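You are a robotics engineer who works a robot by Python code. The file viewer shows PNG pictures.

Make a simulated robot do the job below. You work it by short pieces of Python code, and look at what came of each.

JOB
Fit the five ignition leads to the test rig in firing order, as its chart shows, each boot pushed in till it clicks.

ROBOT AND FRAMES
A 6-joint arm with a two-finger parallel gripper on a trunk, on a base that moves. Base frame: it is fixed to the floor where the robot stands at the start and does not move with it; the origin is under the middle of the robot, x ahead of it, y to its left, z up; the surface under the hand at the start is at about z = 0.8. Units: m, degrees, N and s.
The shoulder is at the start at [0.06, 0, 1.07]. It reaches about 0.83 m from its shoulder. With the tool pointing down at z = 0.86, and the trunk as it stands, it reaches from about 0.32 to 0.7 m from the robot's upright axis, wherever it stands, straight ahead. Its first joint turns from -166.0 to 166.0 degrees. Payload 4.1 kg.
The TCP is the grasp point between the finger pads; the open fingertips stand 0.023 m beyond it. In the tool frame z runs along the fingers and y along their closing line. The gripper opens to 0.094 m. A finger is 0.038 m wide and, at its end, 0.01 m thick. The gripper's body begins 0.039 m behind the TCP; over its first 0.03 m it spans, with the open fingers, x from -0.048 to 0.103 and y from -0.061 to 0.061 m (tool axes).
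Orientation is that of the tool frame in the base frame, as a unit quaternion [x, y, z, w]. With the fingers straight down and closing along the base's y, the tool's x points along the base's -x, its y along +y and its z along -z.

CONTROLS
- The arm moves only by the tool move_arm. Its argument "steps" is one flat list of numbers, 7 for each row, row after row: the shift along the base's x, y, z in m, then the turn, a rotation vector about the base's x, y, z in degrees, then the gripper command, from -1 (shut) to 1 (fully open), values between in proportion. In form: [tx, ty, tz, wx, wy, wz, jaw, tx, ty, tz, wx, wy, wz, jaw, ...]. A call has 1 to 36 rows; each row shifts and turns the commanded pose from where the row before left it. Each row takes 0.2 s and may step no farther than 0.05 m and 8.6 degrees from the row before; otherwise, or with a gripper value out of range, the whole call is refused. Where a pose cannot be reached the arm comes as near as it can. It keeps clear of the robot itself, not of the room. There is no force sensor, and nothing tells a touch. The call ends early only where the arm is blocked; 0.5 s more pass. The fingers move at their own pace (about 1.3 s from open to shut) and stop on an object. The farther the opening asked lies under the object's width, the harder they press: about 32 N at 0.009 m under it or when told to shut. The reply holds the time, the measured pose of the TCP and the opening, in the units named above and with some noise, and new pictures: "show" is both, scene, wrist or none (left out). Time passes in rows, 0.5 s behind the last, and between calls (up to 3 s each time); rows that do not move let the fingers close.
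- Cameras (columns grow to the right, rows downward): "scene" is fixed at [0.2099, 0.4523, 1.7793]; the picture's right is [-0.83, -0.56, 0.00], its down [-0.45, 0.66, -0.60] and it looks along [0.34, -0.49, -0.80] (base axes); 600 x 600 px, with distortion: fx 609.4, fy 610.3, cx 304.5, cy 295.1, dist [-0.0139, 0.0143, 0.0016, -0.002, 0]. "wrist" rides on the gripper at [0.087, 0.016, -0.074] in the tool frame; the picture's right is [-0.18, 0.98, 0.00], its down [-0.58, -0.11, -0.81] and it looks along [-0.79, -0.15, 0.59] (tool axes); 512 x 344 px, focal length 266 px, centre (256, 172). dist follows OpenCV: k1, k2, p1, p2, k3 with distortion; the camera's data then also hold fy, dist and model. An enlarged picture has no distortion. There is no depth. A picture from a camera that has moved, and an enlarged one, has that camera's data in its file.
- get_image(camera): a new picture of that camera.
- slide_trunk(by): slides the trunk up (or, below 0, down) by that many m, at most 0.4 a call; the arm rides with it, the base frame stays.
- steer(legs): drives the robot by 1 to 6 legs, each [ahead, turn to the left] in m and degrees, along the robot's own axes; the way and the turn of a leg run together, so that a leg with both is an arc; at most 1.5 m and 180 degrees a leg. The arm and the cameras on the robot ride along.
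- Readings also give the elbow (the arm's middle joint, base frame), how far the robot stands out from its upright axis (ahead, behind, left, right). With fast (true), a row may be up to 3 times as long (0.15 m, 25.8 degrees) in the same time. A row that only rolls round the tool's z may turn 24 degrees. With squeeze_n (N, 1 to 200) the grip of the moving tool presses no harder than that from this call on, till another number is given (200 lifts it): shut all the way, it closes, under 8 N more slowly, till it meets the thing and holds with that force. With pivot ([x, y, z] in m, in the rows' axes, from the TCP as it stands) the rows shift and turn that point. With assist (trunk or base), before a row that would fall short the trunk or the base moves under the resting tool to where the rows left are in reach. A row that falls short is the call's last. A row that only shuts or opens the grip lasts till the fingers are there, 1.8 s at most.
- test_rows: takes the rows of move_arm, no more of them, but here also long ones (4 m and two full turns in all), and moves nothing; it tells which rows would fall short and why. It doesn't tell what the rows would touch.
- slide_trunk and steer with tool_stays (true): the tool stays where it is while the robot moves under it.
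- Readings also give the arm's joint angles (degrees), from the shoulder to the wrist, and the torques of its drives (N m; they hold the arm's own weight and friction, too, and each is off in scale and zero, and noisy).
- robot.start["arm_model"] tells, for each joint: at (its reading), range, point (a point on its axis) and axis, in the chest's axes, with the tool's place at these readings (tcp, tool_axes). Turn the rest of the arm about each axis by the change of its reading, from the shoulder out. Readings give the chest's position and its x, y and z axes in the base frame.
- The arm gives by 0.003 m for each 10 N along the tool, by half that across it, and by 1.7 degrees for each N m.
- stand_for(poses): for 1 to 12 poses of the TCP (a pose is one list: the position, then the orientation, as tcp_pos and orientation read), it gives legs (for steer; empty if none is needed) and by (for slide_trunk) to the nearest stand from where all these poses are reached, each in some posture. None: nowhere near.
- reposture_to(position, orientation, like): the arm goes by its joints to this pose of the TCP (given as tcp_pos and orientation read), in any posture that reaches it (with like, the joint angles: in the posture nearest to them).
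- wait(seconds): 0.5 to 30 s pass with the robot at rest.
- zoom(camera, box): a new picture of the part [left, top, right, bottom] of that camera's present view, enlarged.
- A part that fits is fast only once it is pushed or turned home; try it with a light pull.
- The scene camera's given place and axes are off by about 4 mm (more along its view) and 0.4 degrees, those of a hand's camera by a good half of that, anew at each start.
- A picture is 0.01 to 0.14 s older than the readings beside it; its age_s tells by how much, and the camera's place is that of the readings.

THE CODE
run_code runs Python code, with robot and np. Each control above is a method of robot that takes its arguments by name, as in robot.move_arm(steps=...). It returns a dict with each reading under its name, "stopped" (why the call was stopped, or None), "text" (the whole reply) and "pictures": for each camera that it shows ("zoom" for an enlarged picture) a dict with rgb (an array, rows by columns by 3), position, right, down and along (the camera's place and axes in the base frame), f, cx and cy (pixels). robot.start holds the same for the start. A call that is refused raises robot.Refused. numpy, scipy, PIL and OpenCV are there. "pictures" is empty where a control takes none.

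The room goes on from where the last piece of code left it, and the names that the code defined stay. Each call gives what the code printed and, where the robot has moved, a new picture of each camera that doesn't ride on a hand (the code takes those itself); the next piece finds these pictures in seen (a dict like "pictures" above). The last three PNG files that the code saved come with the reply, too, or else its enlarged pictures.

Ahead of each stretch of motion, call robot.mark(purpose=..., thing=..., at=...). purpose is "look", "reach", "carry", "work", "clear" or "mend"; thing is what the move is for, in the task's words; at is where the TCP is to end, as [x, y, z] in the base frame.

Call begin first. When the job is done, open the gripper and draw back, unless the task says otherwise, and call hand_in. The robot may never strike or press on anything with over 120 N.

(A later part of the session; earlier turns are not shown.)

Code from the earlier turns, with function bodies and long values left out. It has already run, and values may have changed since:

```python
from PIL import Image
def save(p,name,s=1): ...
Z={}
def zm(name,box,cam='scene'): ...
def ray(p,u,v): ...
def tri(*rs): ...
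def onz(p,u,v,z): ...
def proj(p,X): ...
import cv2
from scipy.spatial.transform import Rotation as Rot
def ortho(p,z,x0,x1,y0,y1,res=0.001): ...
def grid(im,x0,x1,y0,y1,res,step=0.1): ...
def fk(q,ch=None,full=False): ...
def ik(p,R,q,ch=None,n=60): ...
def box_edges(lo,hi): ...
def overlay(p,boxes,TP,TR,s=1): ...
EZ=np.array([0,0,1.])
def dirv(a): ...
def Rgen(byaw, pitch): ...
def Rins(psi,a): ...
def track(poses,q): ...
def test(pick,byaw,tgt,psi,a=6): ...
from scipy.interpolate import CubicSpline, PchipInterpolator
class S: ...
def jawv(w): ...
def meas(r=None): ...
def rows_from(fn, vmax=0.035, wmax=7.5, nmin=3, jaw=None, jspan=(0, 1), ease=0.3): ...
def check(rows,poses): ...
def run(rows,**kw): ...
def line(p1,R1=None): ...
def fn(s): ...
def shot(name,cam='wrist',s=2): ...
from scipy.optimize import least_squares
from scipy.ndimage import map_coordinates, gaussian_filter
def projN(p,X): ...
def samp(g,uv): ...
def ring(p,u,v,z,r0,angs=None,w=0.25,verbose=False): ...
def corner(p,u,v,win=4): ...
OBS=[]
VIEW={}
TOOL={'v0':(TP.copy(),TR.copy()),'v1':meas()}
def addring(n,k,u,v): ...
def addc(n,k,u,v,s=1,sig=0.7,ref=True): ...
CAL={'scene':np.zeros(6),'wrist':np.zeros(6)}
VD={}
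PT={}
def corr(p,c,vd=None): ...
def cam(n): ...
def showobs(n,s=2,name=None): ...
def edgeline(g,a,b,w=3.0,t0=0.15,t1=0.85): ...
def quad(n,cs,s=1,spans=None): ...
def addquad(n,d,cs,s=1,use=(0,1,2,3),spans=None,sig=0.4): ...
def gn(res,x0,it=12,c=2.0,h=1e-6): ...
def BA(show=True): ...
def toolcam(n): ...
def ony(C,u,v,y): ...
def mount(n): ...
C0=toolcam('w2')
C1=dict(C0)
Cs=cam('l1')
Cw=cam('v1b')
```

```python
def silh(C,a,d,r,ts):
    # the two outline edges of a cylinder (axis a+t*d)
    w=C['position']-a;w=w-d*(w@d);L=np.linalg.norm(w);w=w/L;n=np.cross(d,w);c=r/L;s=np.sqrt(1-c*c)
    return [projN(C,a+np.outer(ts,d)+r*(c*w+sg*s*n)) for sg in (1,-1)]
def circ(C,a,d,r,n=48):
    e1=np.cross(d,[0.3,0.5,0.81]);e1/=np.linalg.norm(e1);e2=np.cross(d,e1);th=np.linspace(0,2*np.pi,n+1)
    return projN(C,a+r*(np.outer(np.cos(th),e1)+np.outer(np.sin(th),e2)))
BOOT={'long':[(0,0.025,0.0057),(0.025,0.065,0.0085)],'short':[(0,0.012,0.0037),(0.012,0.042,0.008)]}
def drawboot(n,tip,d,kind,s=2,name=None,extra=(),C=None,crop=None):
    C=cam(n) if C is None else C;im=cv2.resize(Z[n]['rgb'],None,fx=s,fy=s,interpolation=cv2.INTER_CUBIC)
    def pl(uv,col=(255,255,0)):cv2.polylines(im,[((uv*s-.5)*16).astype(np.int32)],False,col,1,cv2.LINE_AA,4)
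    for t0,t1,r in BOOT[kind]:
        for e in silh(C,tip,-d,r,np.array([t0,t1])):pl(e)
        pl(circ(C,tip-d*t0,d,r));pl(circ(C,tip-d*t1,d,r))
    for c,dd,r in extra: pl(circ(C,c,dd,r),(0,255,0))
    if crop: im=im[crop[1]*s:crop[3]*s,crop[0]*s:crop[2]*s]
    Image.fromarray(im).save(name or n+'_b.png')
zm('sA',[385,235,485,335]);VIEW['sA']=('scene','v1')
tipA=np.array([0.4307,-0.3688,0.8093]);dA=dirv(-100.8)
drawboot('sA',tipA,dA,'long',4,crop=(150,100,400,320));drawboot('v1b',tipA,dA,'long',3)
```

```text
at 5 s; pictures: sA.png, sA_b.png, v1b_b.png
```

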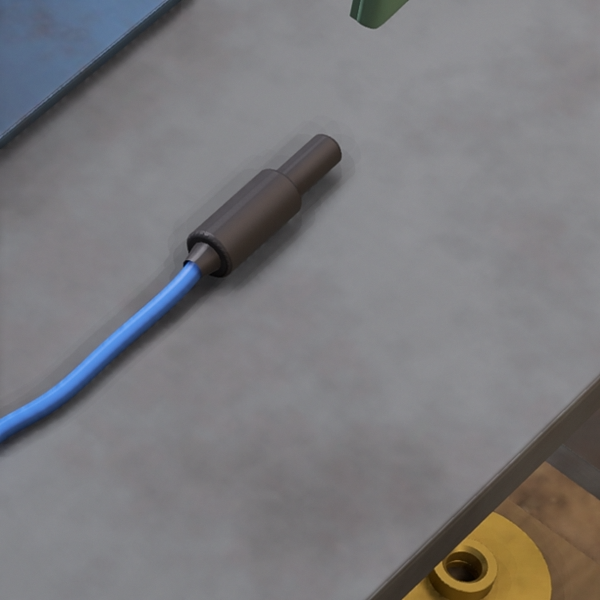

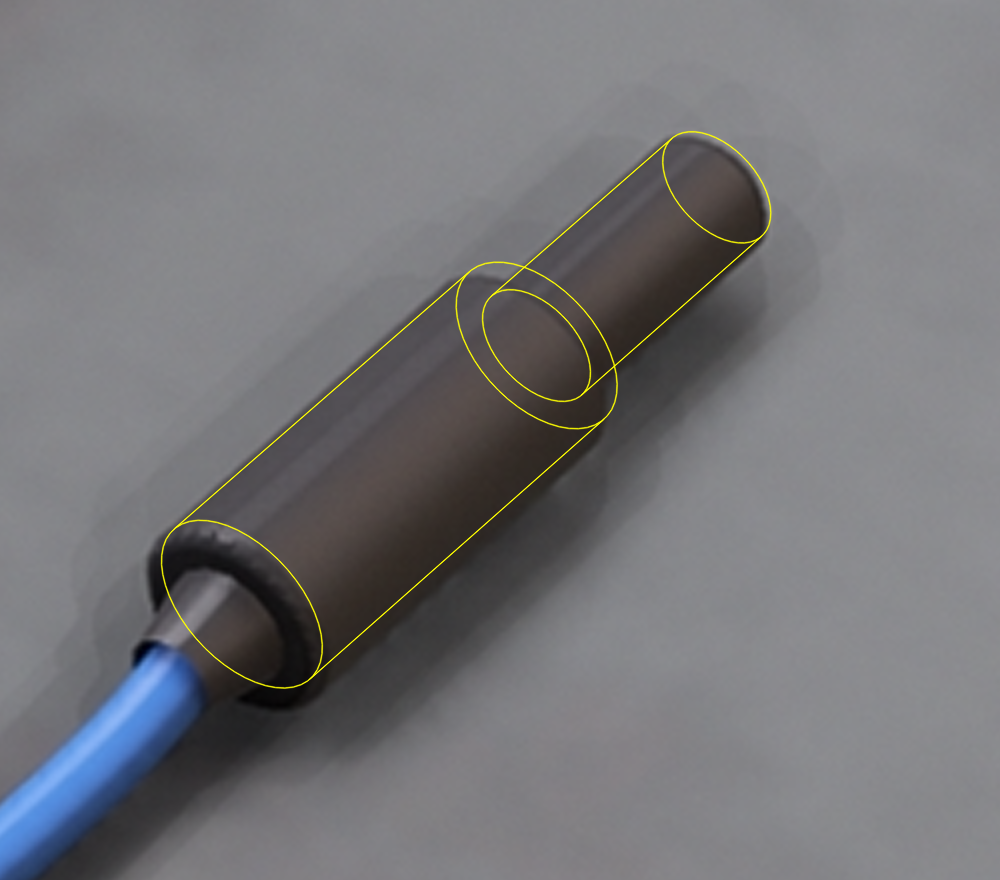

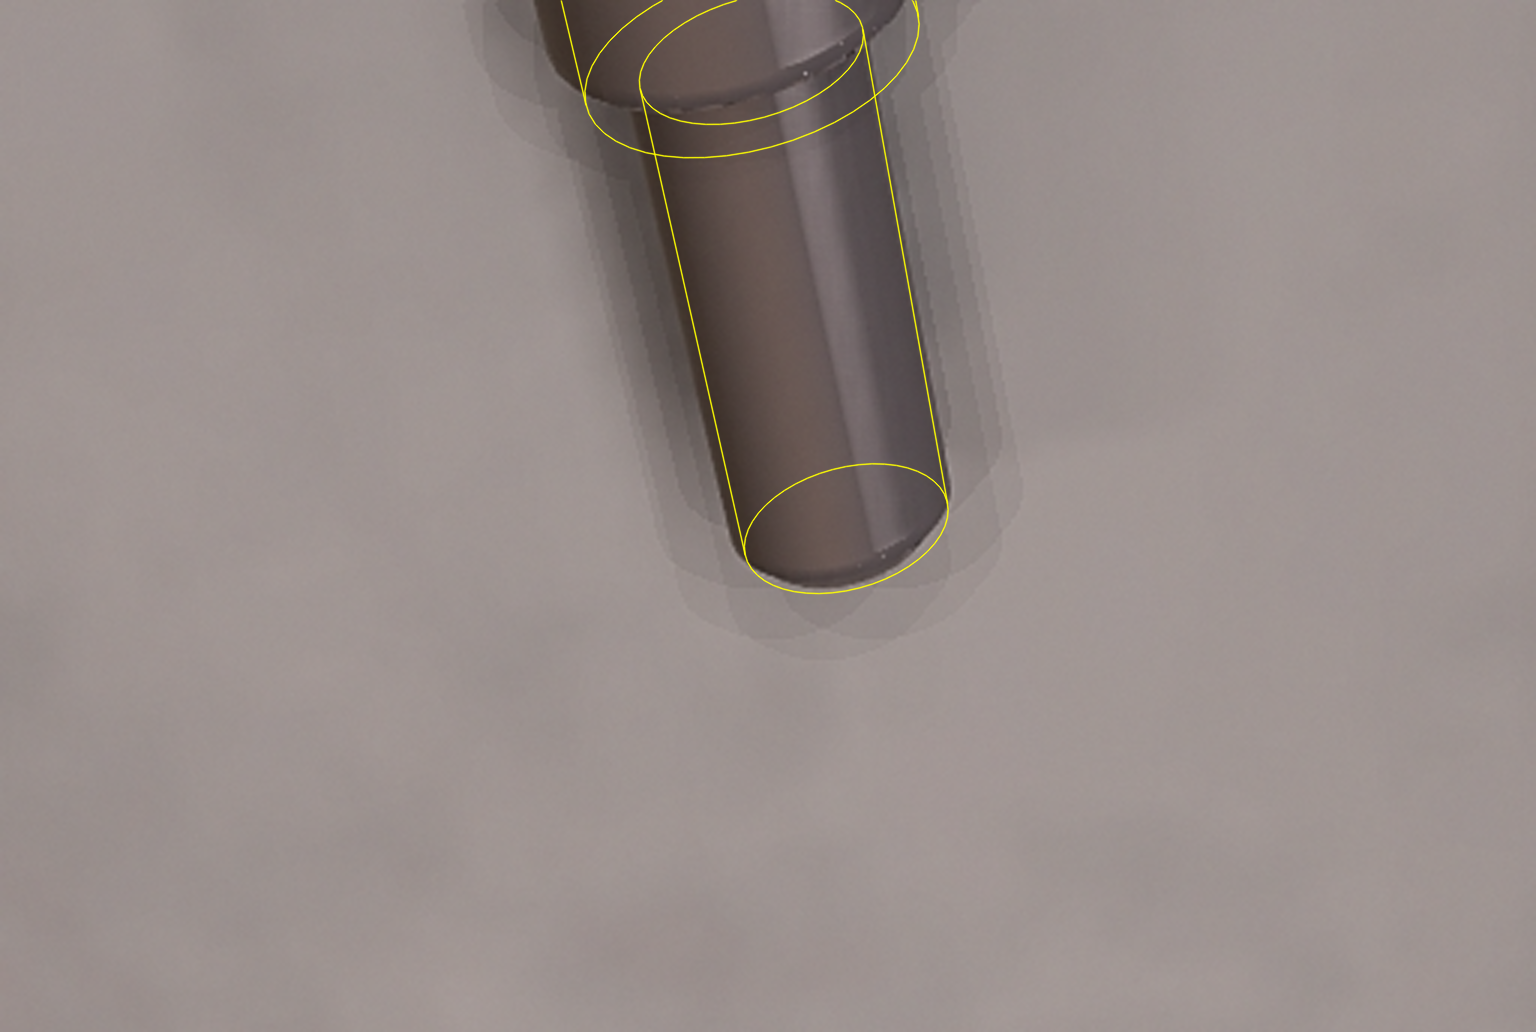

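```python
BOOT={'long':[(0,0.026,0.006),(0.026,0.066,0.0092)],'short':[(0,0.013,0.004),(0.013,0.043,0.0085)]}
M0=mount('w2')[0];MR=Rot.from_matrix([mount('w2')[1],mount('v1f')[1]]).mean().as_matrix()
def toolfromcam(p):
    Rm=Rot.from_matrix(np.array([p['right'],p['down'],p['along']]).T).as_matrix();R=Rm@MR.T
    return p['position']-R@M0,R
TOOL['v0']=toolfromcam(Z['w2']);TOOL['v1']=toolfromcam(Z['v1'])
S.vid=1
def newview():
    S.vid+=1;v='v%d'%S.vid;p=robot.get_image(camera='wrist')['pictures']['wrist'];Z[v]=p;VIEW[v]=('wrist',v);TOOL[v]=toolfromcam(p)
    t,R=TOOL[v];print(v,'tool by cam',t,'minus cmd',((t-S.p)*1000).round(1),np.degrees(Rot.from_matrix(R@S.R.T).as_rotvec()).round(2));return v
def zv(suffix,box,camn='wrist',s=None):
    v='v%d'%S.vid;n=v+suffix;Z[n]=robot.zoom(camera=camn,box=[int(round(b)) for b in box])['pictures']['zoom'];VIEW[n]=(camn,v)
    if s: save(Z[n],n+'.png',s)
    return n
def grasp_pose(tip,yaw,along,a=6.0,z=0.8258):
    R=Rgen(yaw,a);c=np.array(tip)-dirv(yaw)*along
    return c-R[:,2]*(z-c[2])/np.cos(np.radians(a)),R
tipA=np.array([0.4306,-0.3686,0.8092])
g,R=grasp_pose(tipA,-100.8,0.050);print(g)
rows,poses=rows_from(line(g,R),vmax=0.03,jaw=jawv(0.036));check(rows,poses)
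robot.mark(purpose='reach',thing='long boot of the first blue ignition lead',at=[float(x) for x in g])
r=run(rows);v=newview();zv('a',[170,100,350,220],s=2)
```

```text
[ 0.4403 -0.3178  0.8258]
rows 7 end q [ 38.  48.   0.  95. -10.  34.  71.] margins [125.  70.  51. 154.  66. 101.] maxstep 3.0 ikerr 0.0
t 7.3 tcp [ 0.4406 -0.317   0.8273] err mm [0.3 0.8 1.5] rot [-0.11  0.02  0.07] w 0.0358 q [37.9, 48.2, 0.0, 95.1, -9.7, 34.3, 70.8] chest [0.0014, 0.0002, 1.0698]
v2 tool by cam [ 0.4427 -0.318   0.8272] minus cmd [ 2.4 -0.2  1.4] [-0.13  0.15 -0.04]
at 7 s; pictures: scene, v2a.png
```

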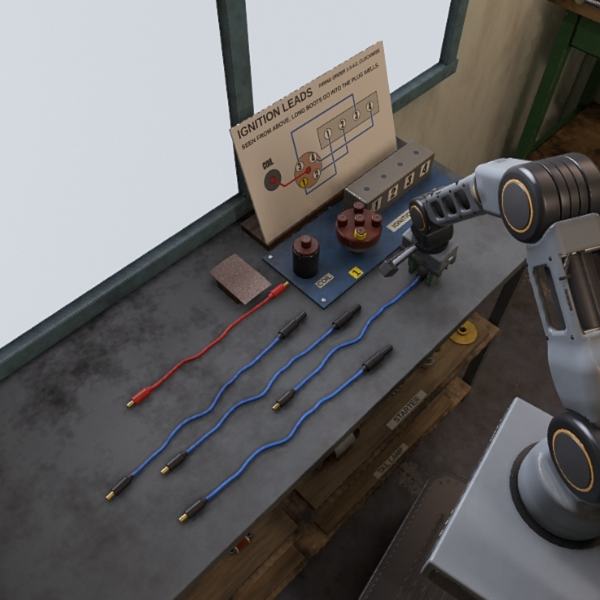

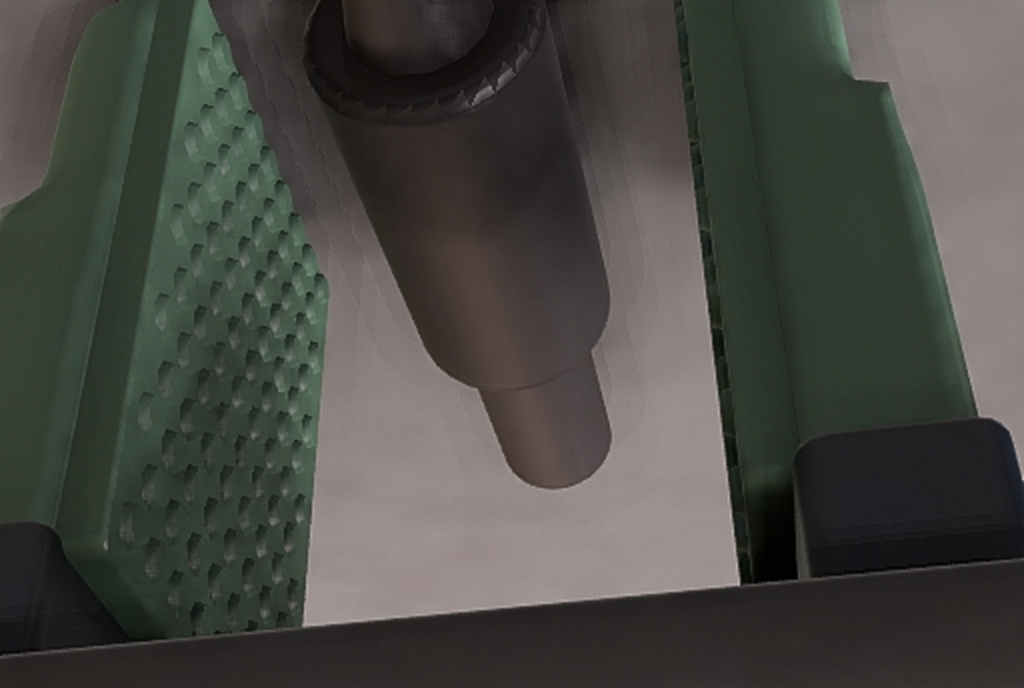

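```python
def edgepts(n,uv,nrm,w):
    im=Z[n]['rgb'].astype(float)
    if 'g' not in Z[n]: Z[n]['g']=[gaussian_filter(im[...,c],0.8) for c in range(3)]
    off=np.linspace(-w,w,int(w*8)+1);Q=uv[:,None,:]+off[None,:,None]*nrm[:,None,:]
    G=sum(np.gradient(samp(g,Q),axis=1)**2 for g in Z[n]['g']);k=G.argmax(1)
    return uv+off[k][:,None]*nrm,np.sqrt(G.max(1))*4
def model_pts(C,tip,d,spec,par):
    # spec items: ('side',seg,side,t0,t1) or ('rim',seg,end,a0,a1); par: segs [(t0,t1,r)]
    U=[];N=[]
    for it in spec:
        t0,t1,r=par[it[1]]
        if it[0]=='side':
            e=silh(C,tip,-d,r,np.linspace(it[3],it[4],10))[it[2]];t=e[-1]-e[0];t/=np.linalg.norm(t);U.append(e);N.append(np.tile([-t[1],t[0]],(10,1)))
        else:
            ch=it[5] if len(it)>5 else 0.001
            a=tip-d*((t0+ch) if it[2]==0 else (t1-ch));w=C['position']-a;w-=d*(w@d);w/=np.linalg.norm(w);nn=np.cross(d,w)
            th=np.radians(np.linspace(it[3],it[4],10));f=lambda th:projN(C,a+r*(np.outer(np.cos(th),w)+np.outer(np.sin(th),nn)))
            e=f(th);t=f(th+0.01)-e;t/=np.linalg.norm(t,axis=1)[:,None];U.append(e);N.append(np.c_[-t[:,1],t[:,0]])
    return np.vstack(U),np.vstack(N)
def yp(y,p): return dirv(y)*np.cos(np.radians(p))+EZ*np.sin(np.radians(p))
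def fitmodel(specs,mk,x0,sig0,ws=(8,4,2.5),cams=None,verbose=True):
    x=np.array(x0,float);x0=x.copy();cams=cams or {n:cam(n) for n in specs}
    for w in ws:
        E={}
        for n,sp in specs.items():
            U,N=model_pts(cams[n],*mk(x)[:2],sp,mk(x)[2]);E[n]=edgepts(n,U,N,w)[0]
        def res(x):
            r=[]
            for n,sp in specs.items():
                U,N=model_pts(cams[n],*mk(x)[:2],sp,mk(x)[2]);r+=list(((U-E[n])*N).sum(1)/0.7)
            return np.r_[r,(x-x0)/sig0]
        s=least_squares(res,x,loss='soft_l1',x_scale=np.array(sig0,float));x=s.x
    if verbose: print('fit',x,'med|res|',np.median(np.abs(s.fun)).round(2),'sd',np.sqrt(np.diag(np.linalg.pinv(s.jac.T@s.jac))).round(5))
    fitmodel.E=E
    return x
spL=[('side',0,0,.003,.02),('side',0,1,.003,.02),('rim',0,0,-70,70),('rim',1,0,-60,60)]
specs={'v1b':spL,'sA':spL+[('side',1,0,.03,.06),('side',1,1,.03,.06)],
'v2a':[('side',0,0,.002,.012),('side',0,1,.002,.012),('rim',0,0,-70,70),('rim',1,0,-60,60),('side',1,0,.03,.06),('side',1,1,.03,.06)]}
mk=lambda x:(x[:3],yp(x[3],x[4]),[(0,x[5],x[6]),(x[5],x[5]+0.04,x[7])])
x=fitmodel(specs,mk,[*tipA,-100.8,0,0.026,0.006,0.0092],[.003,.003,.003,2,1,.002,.001,.001])
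BOOT['long']=mk(x)[2]
drawboot('v2a',*mk(x)[:2],'long',2)
t,R=TOOL['v2'];print('tip in tool',R.T@(x[:3]-t),'lowest finger corner z',(t+R@[0.0185,0,0.0232])[2],'table',x[2]-x[7])
```

```text
fit [   0.4312   -0.3707    0.8075 -100.4725    1.1979    0.0274    0.006     0.0097] med|res| 0.9 sd [0.0001 0.0001 0.0001 0.075  0.2397 0.0001 0.     0.    ]
tip in tool [-0.0515 -0.0014  0.0253] lowest finger corner z 0.8021028792293838 table 0.7978686550006312
at 7 s; pictures: v2a_b.png
```

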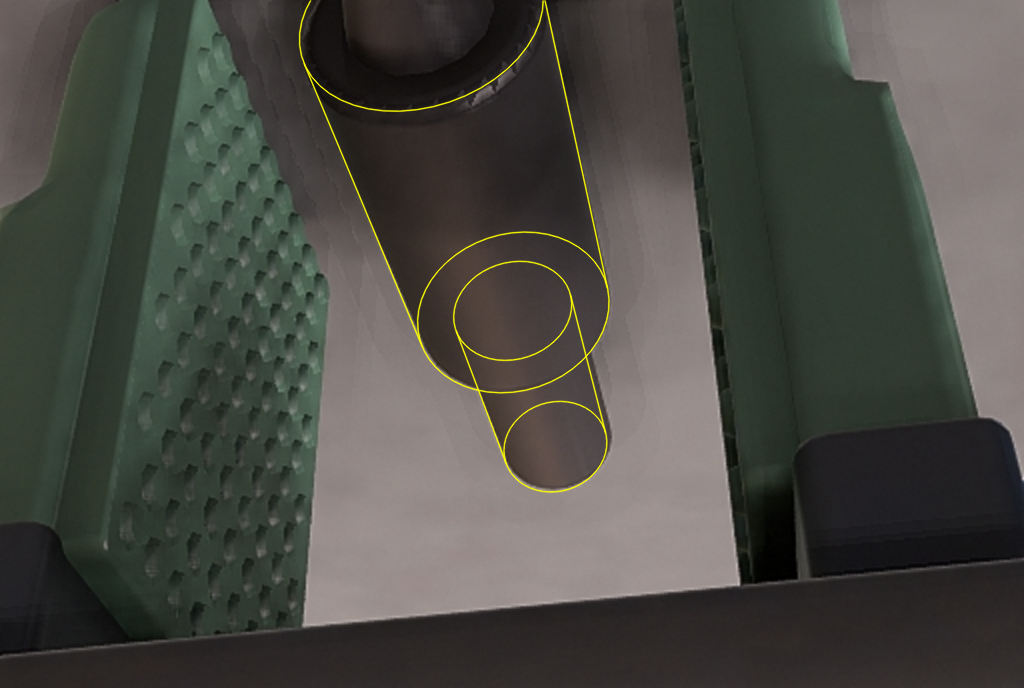

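```python
zv('b',[330,80,512,230],s=2);c=projN(cam('sA'),TOOL['v2'][0]+[0,0,0.04]);
def scenebox(X,h=50):
    C=corr(robot.start['pictures']['scene'],CAL['scene']);u,v=projN(C,X);return [u-h,v-h,u+h,v+h]
zv('s',scenebox(TOOL['v2'][0]+[0,0,0.03]),'scene',2);save(Z['v2'],'v2.png',2)
```

```text
at 7 s; pictures: v2b.png, v2s.png, v2.png
```

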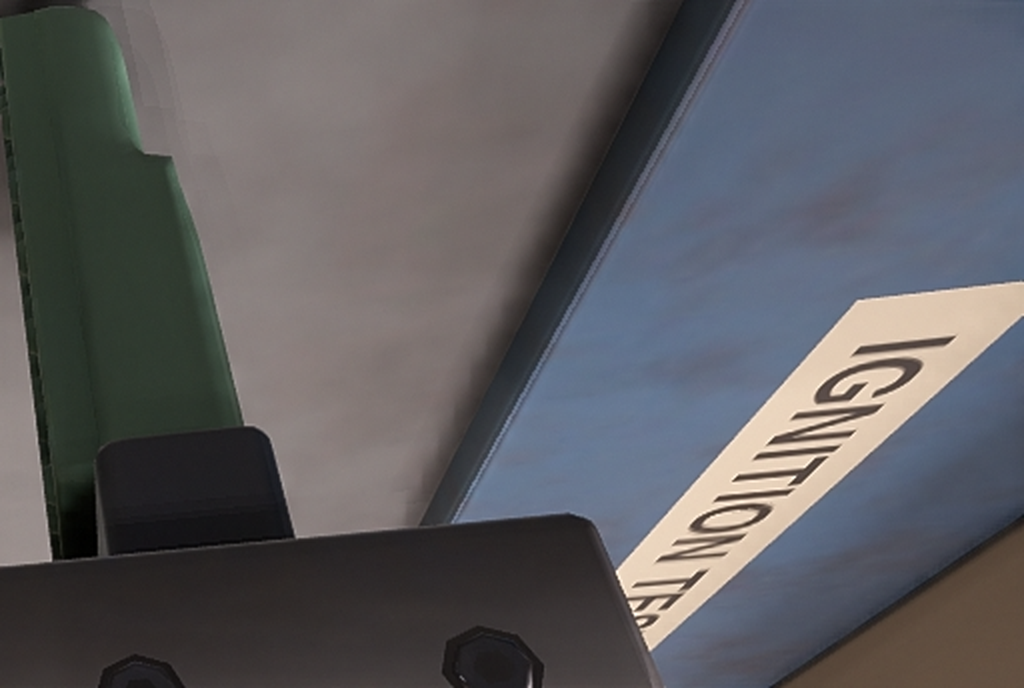

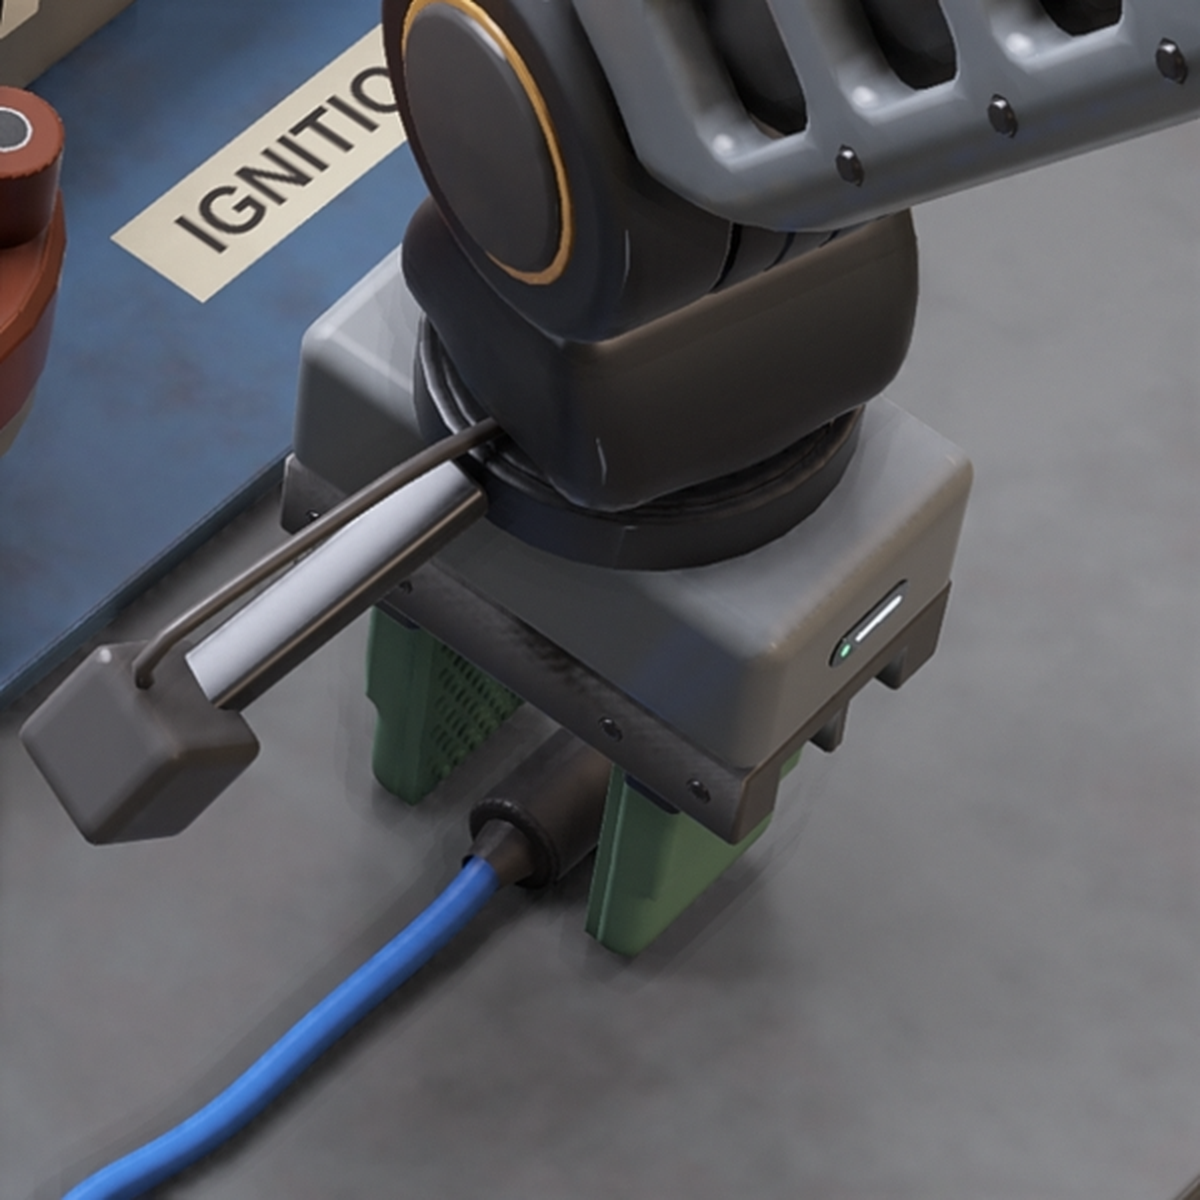

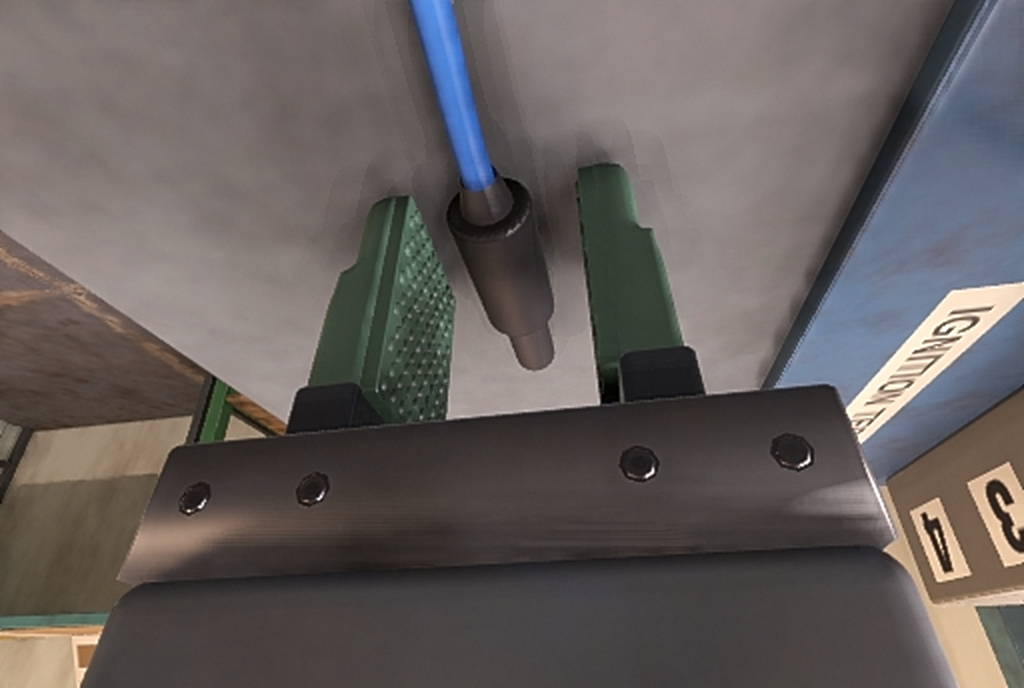

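```python
zv('c',[420,210,512,310])
addc('v2b','LR_0',857,301,2,0.7,False)
def autoquad(n,d,sig=0.4):
    cs=projN(cam(n),np.array([PT['L%s_%d'%(d,i)] for i in range(4)]))
    g=gaussian_filter(Z[n]['rgb'].astype(float)[...,0],0.5)
    L=[edgeline(g,cs[i],cs[(i+1)%4],7) for i in range(4)]
    c2=np.array([(lambda x:x[:2]/x[2])(np.cross(L[i-1],L[i])) for i in range(4)]);c2=quad(n,c2)
    print('quad',n,d,(c2-cs).round(1).tolist())
    for i in range(4): OBS.append((n,'L%s_%d'%(d,i),c2[i],sig))
autoquad('v2c','4')
addc('v2s','#c',611,729,2,1.0,False);addc('v2s','#d',698,792,2,1.0,False)
VSIG=[0.001,0.002];CSIG=[0.0022,0.0022,0.0035]
def BA(show=True,nshow=3):
    from collections import Counter
    cnt=Counter(o[1] for o in OBS);ob=[o for o in OBS if cnt[o[1]]>1 or o[1] in('#a','W2')]
    names=sorted({o[1] for o in ob});views=sorted({VIEW[o[0]][1] for o in ob if VIEW[o[0]][0]=='wrist' or o[1][0]=='#'},key=lambda v:int(v[1:]))
    for k in names:
        if k not in PT: PT[k]=tri(*[ray(cam(o[0]),*o[2]) for o in ob if o[1]==k])[0]
    x0=np.r_[CAL['scene'],CAL['wrist'],np.concatenate([VD.get(v,np.zeros(6)) for v in views]),np.concatenate([PT[k] for k in names])]
    nv=len(views);pics=sorted({o[0] for o in ob})
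    grp={n:[i for i,o in enumerate(ob) if o[0]==n] for n in pics};UV=np.array([o[2] for o in ob]);SG=np.array([o[3] for o in ob])
    def unpack(x):
        CAL['scene']=x[:6];CAL['wrist']=x[6:12]
        for i,v in enumerate(views):VD[v]=x[12+6*i:18+6*i]
        for i,k in enumerate(names):PT[k]=x[12+6*nv+3*i:15+6*nv+3*i]
    def res(x):
        unpack(x);E=np.zeros((len(ob),2))
        for n,ii in grp.items():
            Xs=[]
            for i in ii:
                k=ob[i][1];X=PT[k]
                if k[0]=='#':
                    v=VIEW[n][1];t,R=TOOL[v];d=VD[v];y=R@X;X=t+d[:3]+y+np.cross(d[3:],y)
                Xs.append(X)
            E[ii]=(projN(cam(n),np.array(Xs))-UV[ii])/SG[ii,None]
        r=list(E.ravel())
        r+=list(x[:3]/[0.004,0.004,0.007])+list(x[3:6]/0.007)+list(x[6:9]/CSIG)+list(x[9:12]/0.0045)
        for v in views:r+=list(VD[v][:3]/VSIG[0])+list(VD[v][3:]/VSIG[1])
        # fingertip corner seen at two openings ties the camera to the tool
        Ct=toolcam('w2');o0,d0=ray(Ct,917/3,447/3);Ct=toolcam('v1f');o1,d1=ray(Ct,679/3,182/3)
        X=tri((o0+[0,0.0471,0],d0),(o1+[0,0.0453/2,0],d1))[0];r+=[(X[0]-0.0184)/0.0005,(X[2]-0.0228)/0.0005]
        a,b,c,d=[PT['#'+i] for i in 'abcd']
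        r+=list(np.r_[a-d*[1,-1,1],b-c*[1,-1,1],(a-b)[[0,2]]]/0.0001)
        zs=[PT[k][2] for k in ['T1','T2','T3','T4','TC']];r+=list((np.array(zs)-np.mean(zs))/0.0001)
        zs=[PT[k][2] for k in ['W1','W2','W3','W4']];r+=list((np.array(zs)-np.mean(zs))/0.0001)
        for grp_ in (['LR_0','LR_1','LR_2','LR_3'],['L1_2','L2_2','L3_2','L4_2','L1_3','L2_3','L3_3','L4_3']):
            zs=[PT[k][2] for k in grp_ if k in names];r+=list((np.array(zs)-np.mean(zs))/0.0002)
        return np.array(r)
    s=gn(res,x0,it=6);rr=res(s.x)
    cov=np.linalg.pinv(s.jac.T@s.jac);sd=np.sqrt(np.diag(cov))
    if show:
        print('scene',(CAL['scene'][:3]*1000).round(1),np.degrees(CAL['scene'][3:]).round(2),'wrist',(CAL['wrist'][:3]*1000).round(2),np.degrees(CAL['wrist'][3:]).round(2),'sd',(sd[6:9]*1000).round(2))
        print('rms',np.sqrt(np.mean(rr[:2*len(ob)]**2)).round(2),'bad',[(o[0],o[1],rr[2*i:2*i+2].round(1)) for i,o in enumerate(ob) if np.abs(rr[2*i:2*i+2]).max()>3])
        for v in views[-nshow:]:print(v,(VD[v][:3]*1000).round(2),np.degrees(VD[v][3:]).round(2))
        if show==2:
          for i,k in enumerate(names):
            if k[0]!='L' or k=='LR_0':print(k,PT[k],(sd[12+6*nv+3*i:15+6*nv+3*i]*1000).round(2))
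BA(2)
x=fitmodel(specs,mk,[*tipA,-100.8,0,0.026,0.006,0.0092],[.003,.003,.003,2,1,.002,.001,.001])
def toolpose(v):
    t,R=TOOL[v];d=VD.get(v,np.zeros(6));return t+d[:3],Rot.from_rotvec(d[3:]).as_matrix()@R
t,R=toolpose('v2');print('tip in tool',R.T@(x[:3]-t),'lowest finger corner z',(t+R@[0.0185,0,0.023])[2],'table',x[2]-x[7])
```

```text
quad v2c 4 [[6.2, -4.5], [5.8, -4.0], [6.4, -4.6], [6.9, -5.2]]
scene [-0.4  1.7 -1.3] [-0.35 -0.03 -0.27] wrist [ 1.29  0.34 -4.4 ] [ 0.13 -0.02  0.17] sd [0.29 0.51 0.52]
rms 0.18 bad []
v0 [ 0.48 -0.21  0.26] [-0.02 -0.02 -0.03]
v1 [ 0.62  0.14 -0.31] [0.04 0.01 0.02]
v2 [-1.18 -0.03  0.09] [-0.01 -0.04  0.  ]
#a [ 0.0265  0.0393 -0.0485] [0.59 0.25 0.54]
#b [ 0.0265  0.0216 -0.0485] [0.59 0.15 0.54]
#c [ 0.0264 -0.0215 -0.0485] [0.59 0.16 0.54]
#d [ 0.0265 -0.0393 -0.0485] [0.58 0.25 0.54]
CO [ 0.6462 -0.1911  0.901 ] [1.2  1.11 1.2 ]
LR_0 [ 0.5473 -0.3807  0.809 ] [0.92 1.2  1.31]
T1 [ 0.571  -0.2693  0.9009] [0.91 0.98 1.1 ]
T2 [ 0.5619 -0.3166  0.9008] [0.9  1.03 1.1 ]
T3 [ 0.6183 -0.2784  0.9009] [1.05 1.08 1.1 ]
T4 [ 0.6092 -0.3257  0.9009] [1.03 1.13 1.1 ]
TC [ 0.5901 -0.2975  0.9009] [0.97 1.05 1.1 ]
W1 [ 0.6322 -0.3974  0.8758] [1.14 1.34 1.19]
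W2 [ 0.6217 -0.4513  0.8758] [1.16 1.47 1.19]
W3 [ 0.6114 -0.5053  0.8758] [1.2  1.62 1.19]
W4 [ 0.601  -0.5593  0.8758] [1.26 1.77 1.19]
bolt [ 0.5719 -0.1442  0.8103] [1.23 1.15 1.82]
fit [   0.4315   -0.3688    0.8093 -100.1528   -0.1018    0.0271    0.0061    0.0094] med|res| 0.37 sd [0.     0.0001 0.0001 0.0553 0.1861 0.0001 0.     0.    ]
tip in tool [-0.0495 -0.0003  0.0234] lowest finger corner z 0.8023971846049097 table 0.799865730230167
at 7 s; pictures: 046_zoom.png
```

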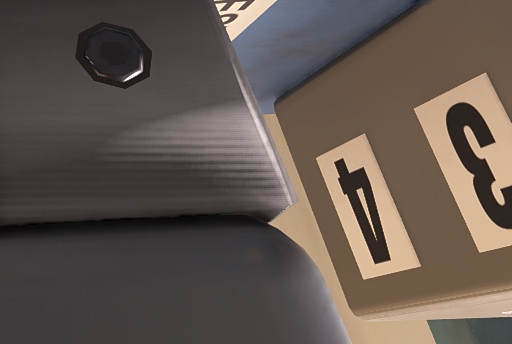

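```python
BOOT['long']=[(0,0.027,0.006),(0.027,0.067,0.0094)]
def newview():
    S.vid+=1;v='v%d'%S.vid;p=robot.get_image(camera='wrist')['pictures']['wrist'];t,R=toolfromcam(p)
    tr=meas()[0];tb=0.75*tr+0.25*t;S.shift=tb-t;p['position']=p['position']+S.shift
    Z[v]=p;VIEW[v]=('wrist',v);TOOL[v]=(tb,R)
    print(v,'tool',tb,'minus cmd',((tb-S.p)*1000).round(1),np.degrees(Rot.from_matrix(R@S.R.T).as_rotvec()).round(2),'cam-reading',((t-tr)*1000).round(1));return v
def zv(suffix,box,camn='wrist',s=None):
    v='v%d'%S.vid;n=v+suffix;Z[n]=robot.zoom(camera=camn,box=[int(round(b)) for b in box])['pictures']['zoom'];VIEW[n]=(camn,v)
    if camn=='wrist': Z[n]['position']=Z[v]['position'].copy()
    if s: save(Z[n],n+'.png',s)
    return n
def keypath(keys,a):
    # keys: (p, boot yaw, pitch); smooth spline from the present command
    K=np.array([np.r_[k[0],k[1],k[2]] for k in keys],float)
    d=np.r_[0,np.cumsum([max(np.linalg.norm((b-a_)[:3])/0.035,np.linalg.norm((b-a_)[3:])/7.5) for a_,b in zip(K[:-1],K[1:])])];d/=d[-1]
    sp=PchipInterpolator(d,K) if len(K)>2 else (lambda s:K[0]+(K[1]-K[0])*s)
    return lambda s:(lambda k:(k[:3],Rgen(k[3],k[4])))(sp(s))
robot.mark(purpose='reach',thing='long boot of the first blue ignition lead',at=[float(x) for x in S.p-EZ*0.001])
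r=run([[0,0,-0.001,0,0,0,S.jaw],[0,0,0,0,0,0,-1]])
v=newview();zv('a',[170,80,350,200],s=2)
keys=[(S.p,-100.8,6),(S.p+[0,-0.003,0.05],-100.8,-2),([0.44,-0.38,0.97],-112,-48),([0.45,-0.49,1.02],-150,-84)]
rows,poses=rows_from(keypath(keys,6),vmax=0.03);Q=check(rows,poses)
print(robot.test_rows(steps=[float(x) for x in rows.ravel()])['text'])
```

```text
t 8.4 tcp [ 0.4403 -0.318   0.8243] err mm [ 0.  -0.2 -0.5] rot [-0.11  0.02  0.07] w 0.0162 q [37.9, 48.3, 0.0, 95.1, -9.7, 34.2, 70.8] chest [0.0014, 0.0002, 1.0698]
v3 tool [ 0.4405 -0.3178  0.825 ] minus cmd [ 0.3 -0.1  0.2] [-0.23  0.06  0.  ] cam-reading [1.  0.7 2.9]
rows 19 end q [68. 69.  0. 46. 81. 94. 64.] margins [ 96.  49.  42.  83.  11. 103.] maxstep 8.0 ikerr 0.0
every row is in reach
at 8 s; pictures: scene, v3a.png
```

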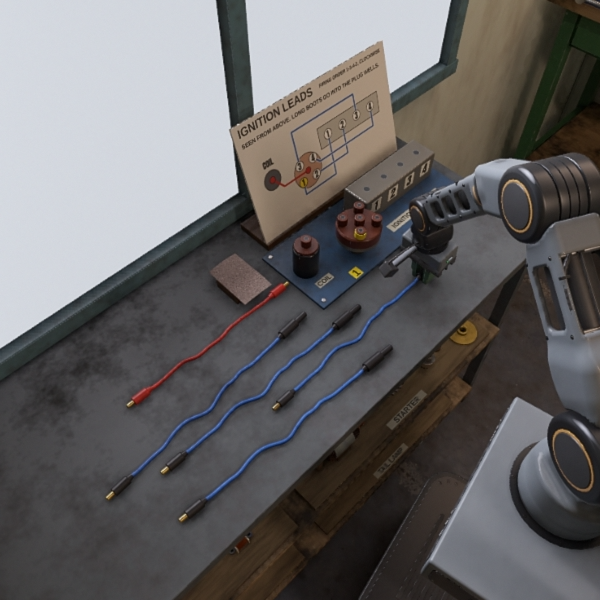

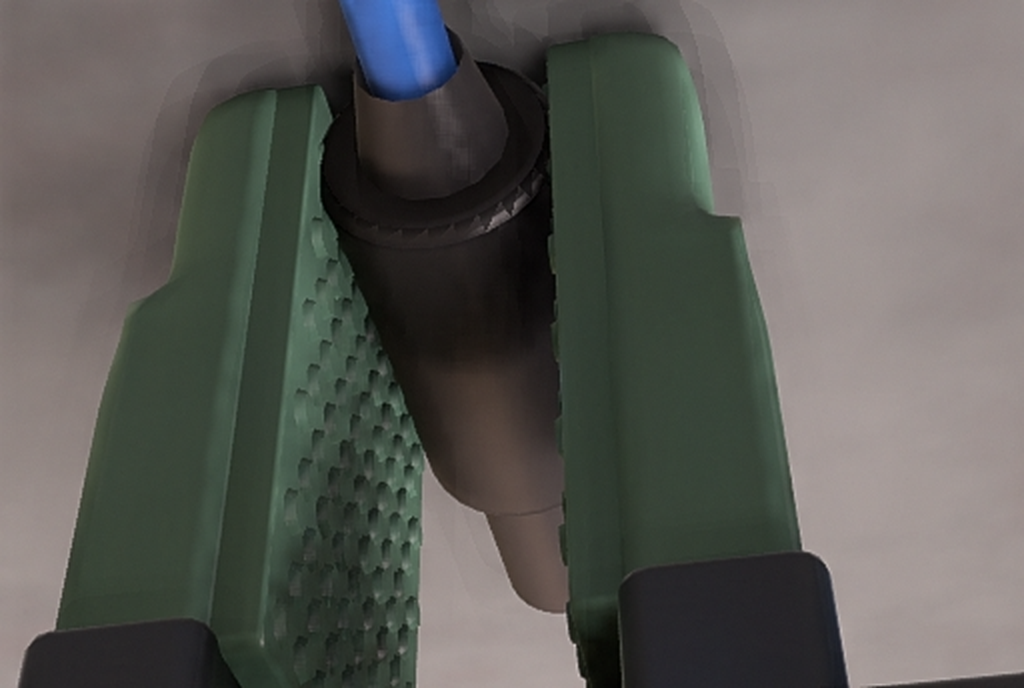

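```python
S.bias=np.array([0.0008,-0.0003,0.001])
def newview():
    S.vid+=1;v='v%d'%S.vid;p=robot.get_image(camera='wrist')['pictures']['wrist'];t,R=toolfromcam(p)
    tr=meas()[0];tb=0.35*tr+0.25*t+0.4*(S.p+S.bias);p['position']=p['position']+tb-t
    Z[v]=p;VIEW[v]=('wrist',v);TOOL[v]=(tb,R)
    print(v,'tool',tb,'cam-cmd',((t-S.p)*1000).round(1),np.degrees(Rot.from_matrix(R@S.R.T).as_rotvec()).round(2));return v
robot.mark(purpose='carry',thing='long boot of the first blue ignition lead',at=[0.587,-0.554,0.935])
r=run(rows);v=newview();save(Z[v],'a.png',2);zv('s',[270,130,510,370],'scene',2)
```

```text
t 12.5 tcp [ 0.4515 -0.4891  1.0205] err mm [1.5 0.9 0.5] rot [ 0.14 -0.18 -0.14] w 0.0162 q [67.6, 68.7, 0.0, 46.5, 81.4, 94.2, 64.0] chest [0.0014, 0.0, 1.0698]
v4 tool [ 0.4506 -0.4903  1.0208] cam-cmd [-0.9 -2.1  1. ] [ 0.15 -0.06 -0.09]
at 13 s; pictures: scene, a.png, v4s.png
```

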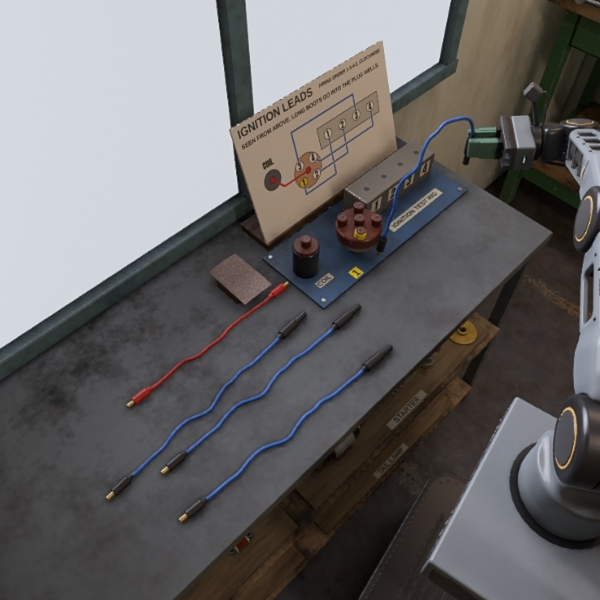

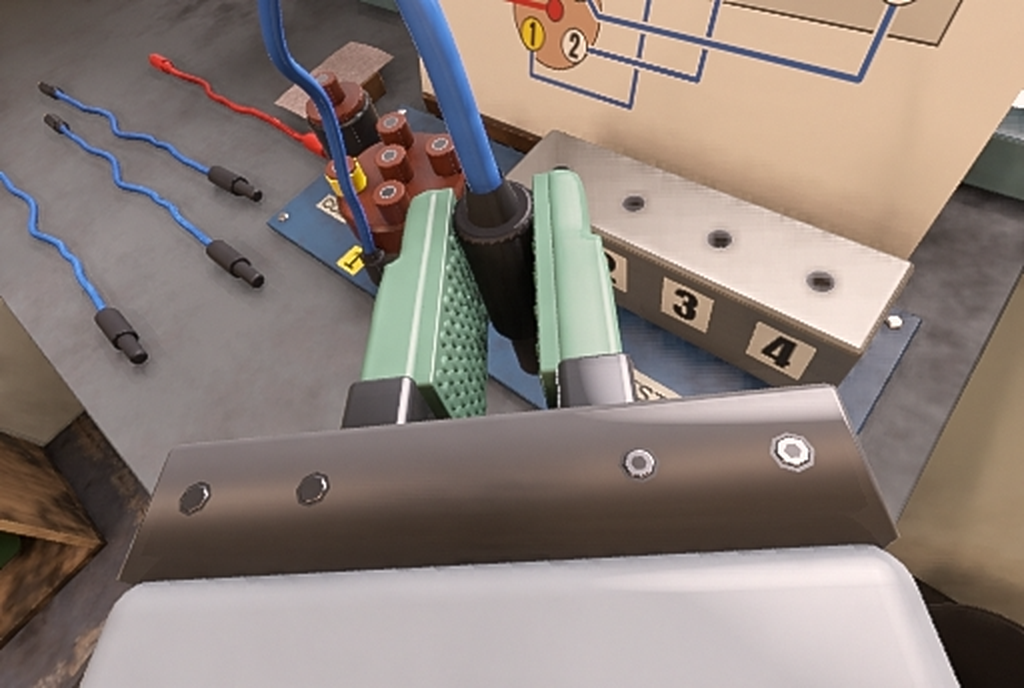

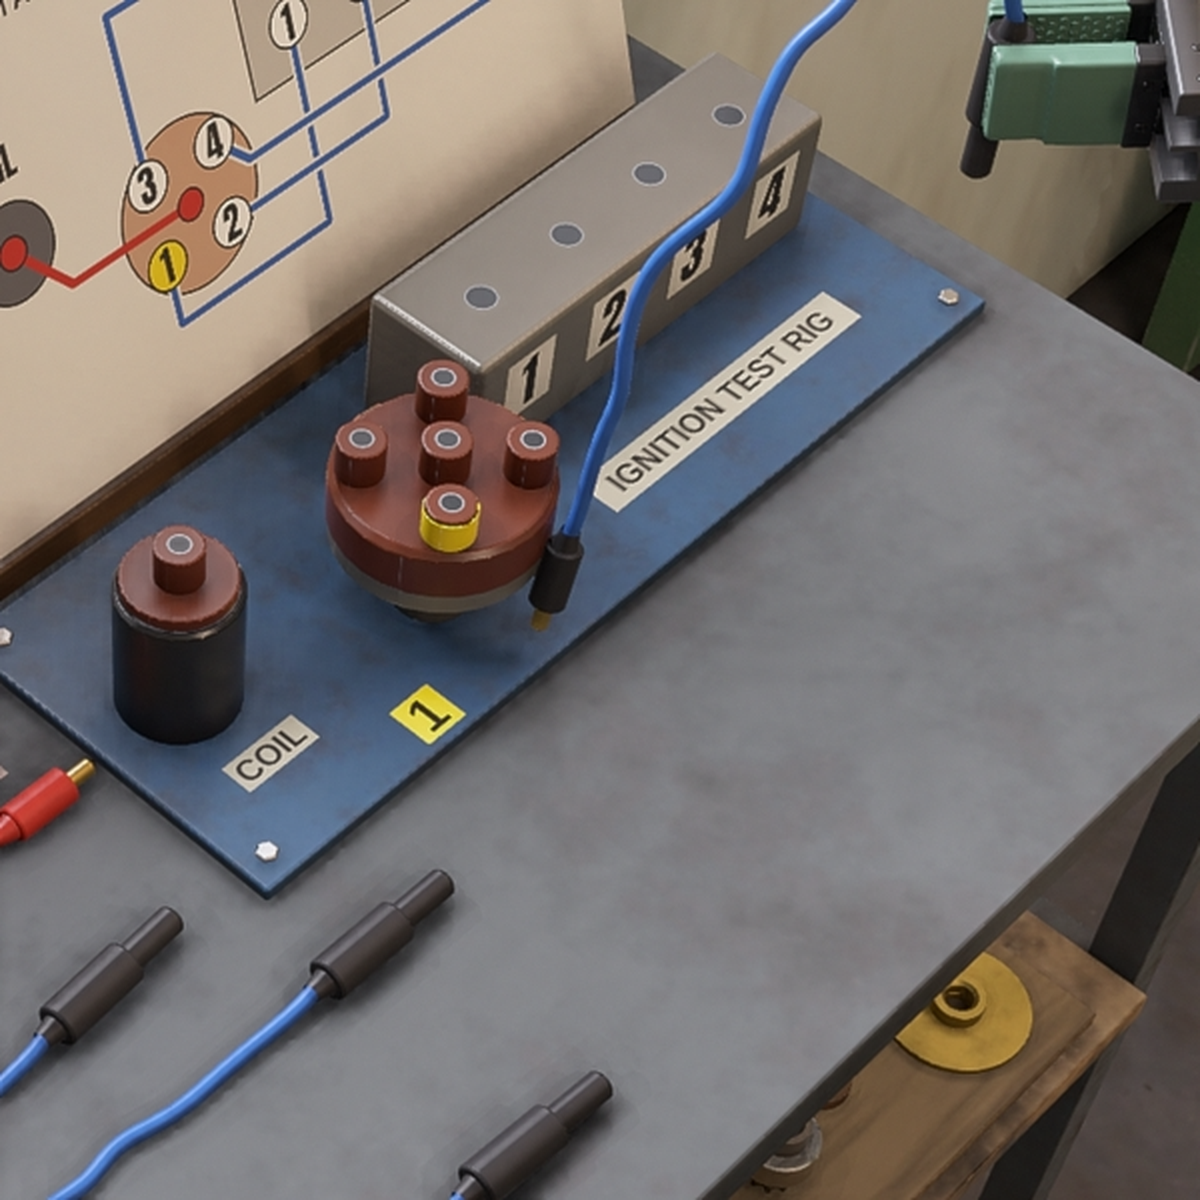

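```python
print('cone',tri(ray(cam('v4'),372/2,254/2),ray(cam('v4s'),571/2,536/2)))
print('bend',tri(ray(cam('v4'),277/2,58/2),ray(cam('v4s'),660/2,255/2)))
def autoring(n,k,angs=None,add=True,sig=0.4,sr=14):
    C=cam(n);X=PT[k];r0=0.0069 if k[0]=='W' else 0.0046
    g=gaussian_filter(Z[n]['rgb'].astype(float).min(2),0.8)
    th=np.radians(np.arange(0,360,8) if angs is None else angs);D=np.stack([np.cos(th),np.sin(th),0*th],-1)
    e=[projN(C,X+D*r0*f) for f in (1,0.85,1.15)];best=[]
    for du in np.arange(-sr,sr+.1,1):
        for dv in np.arange(-sr,sr+.1,1):
            I=[samp(g,q+[du,dv]) for q in e];best.append((np.clip(I[0]-np.maximum(I[1],I[2]),-5,30).mean(),du,dv))
    _,du,dv=max(best);u,v=projN(C,X)+[du,dv]
    uv=ring(C,u,v,X[2],r0,angs,w=0.16,verbose=True);print('   ',n,k,'shift px',(uv-projN(C,X)).round(1),'mm',((onz(C,*uv,X[2])-X)*1000).round(2))
    if add: OBS.append((n,k,uv,sig))
    return uv
zv('a',[300,85,440,190]);zv('b',[160,40,260,110]);zv('c',[300,120,420,200])
for k in ['W2','W3','W4']: autoring('v4a',k,sig=0.7)
for k in ['T2','T3','T4','TC']: autoring('v4b',k)
autoquad('v4c','3');autoquad('v4c','4')
VSIG=[0.0006,0.0012]
BA(2);showobs('v4a');showobs('v4b')
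```

```text
cone (array([ 0.5349, -0.3069,  0.8693]), [np.float64(0.0005036124457199346), np.float64(0.0005036124457197674)])
bend (array([ 0.5303, -0.3313,  1.0071]), [np.float64(0.002092613493458733), np.float64(0.002092613493458627)])
ring [81.91 54.29] r 7.03 n 60 rms 0.101
    v4a W2 shift px [-0.3  0.9] mm [-0.44 -0.05  0.  ]
ring [222.35 113.03] r 7.06 n 48 rms 0.101
    v4a W3 shift px [-0.2  1.2] mm [-0.51 -0.1   0.  ]
ring [404.69 162.68] r 8.78 n 2 rms 0.0
    v4a W4 shift px [ 16.9 -18.3] mm [ 8.59 -2.82  0.  ]
ring [177.17 274.56] r 4.61 n 60 rms 0.08
    v4b T2 shift px [-1.1  1.1] mm [-0.41  0.05  0.  ]
ring [183.7  101.94] r 4.62 n 60 rms 0.105
    v4b T3 shift px [-1.3  0.7] mm [-0.34  0.21  0.  ]
ring [305.18 155.86] r 4.61 n 60 rms 0.089
    v4b T4 shift px [-1.   0.9] mm [-0.38  0.07  0.  ]
ring [180.65 183.81] r 4.61 n 60 rms 0.094
    v4b TC shift px [-1.1  0.9] mm [-0.37  0.09  0.  ]
quad v4c 3 [[1.2, -13.9], [-1.7, 5.3], [0.0, 1.8], [0.4, 1.8]]
quad v4c 4 [[1.2, 2.0], [0.8, 2.0], [0.7, 2.2], [0.7, 2.1]]
scene [-1.5  2.  -0.3] [-0.32  0.04 -0.21] wrist [ 1.46  0.24 -4.2 ] [ 0.09 -0.11  0.22] sd [0.18 0.41 0.41]
rms 3.5 bad [('t2', 'W4', array([-0.5, -3.1])), ('t2', 'L3_0', array([-1.9, -3.2])), ('v1a', 'L3_0', array([3.2, 0.7])), ('v4a', 'W4', array([-18.4,  27.9])), ('v4c', 'L3_0', array([-1.2, 33.2])), ('v4c', 'L3_1', array([ 1., -7.]))]
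v1 [ 0.4   0.23 -0.21] [0.03 0.   0.02]
v2 [-1.33 -0.11  0.24] [-0.03 -0.03 -0.01]
v4 [ 0.49 -0.11 -0.24] [ 0.01  0.   -0.01]
#a [ 0.0264  0.0393 -0.0483] [0.44 0.22 0.43]
#b [ 0.0263  0.0216 -0.0483] [0.44 0.13 0.43]
#c [ 0.0263 -0.0216 -0.0483] [0.44 0.14 0.43]
#d [ 0.0264 -0.0393 -0.0483] [0.43 0.22 0.43]
CO [ 0.6459 -0.1915  0.9011] [0.67 0.61 0.68]
LR_0 [ 0.5469 -0.3809  0.8092] [0.57 0.5  0.71]
T1 [ 0.5707 -0.2696  0.9009] [0.52 0.45 0.57]
T2 [ 0.5616 -0.3168  0.9009] [0.51 0.43 0.56]
T3 [ 0.6179 -0.2787  0.901 ] [0.6  0.48 0.58]
T4 [ 0.6087 -0.326   0.9009] [0.6  0.46 0.57]
TC [ 0.5897 -0.2978  0.9009] [0.56 0.45 0.57]
W1 [ 0.6316 -0.3977  0.8759] [0.7  0.52 0.59]
W2 [ 0.6211 -0.4515  0.8759] [0.73 0.51 0.59]
W3 [ 0.6107 -0.5055  0.8759] [0.77 0.56 0.59]
W4 [ 0.6007 -0.5602  0.8758] [0.82 0.66 0.59]
bolt [ 0.5718 -0.1446  0.8104] [0.86 0.81 1.38]
at 13 s; pictures: v4a_o.png, v4b_o.png
```

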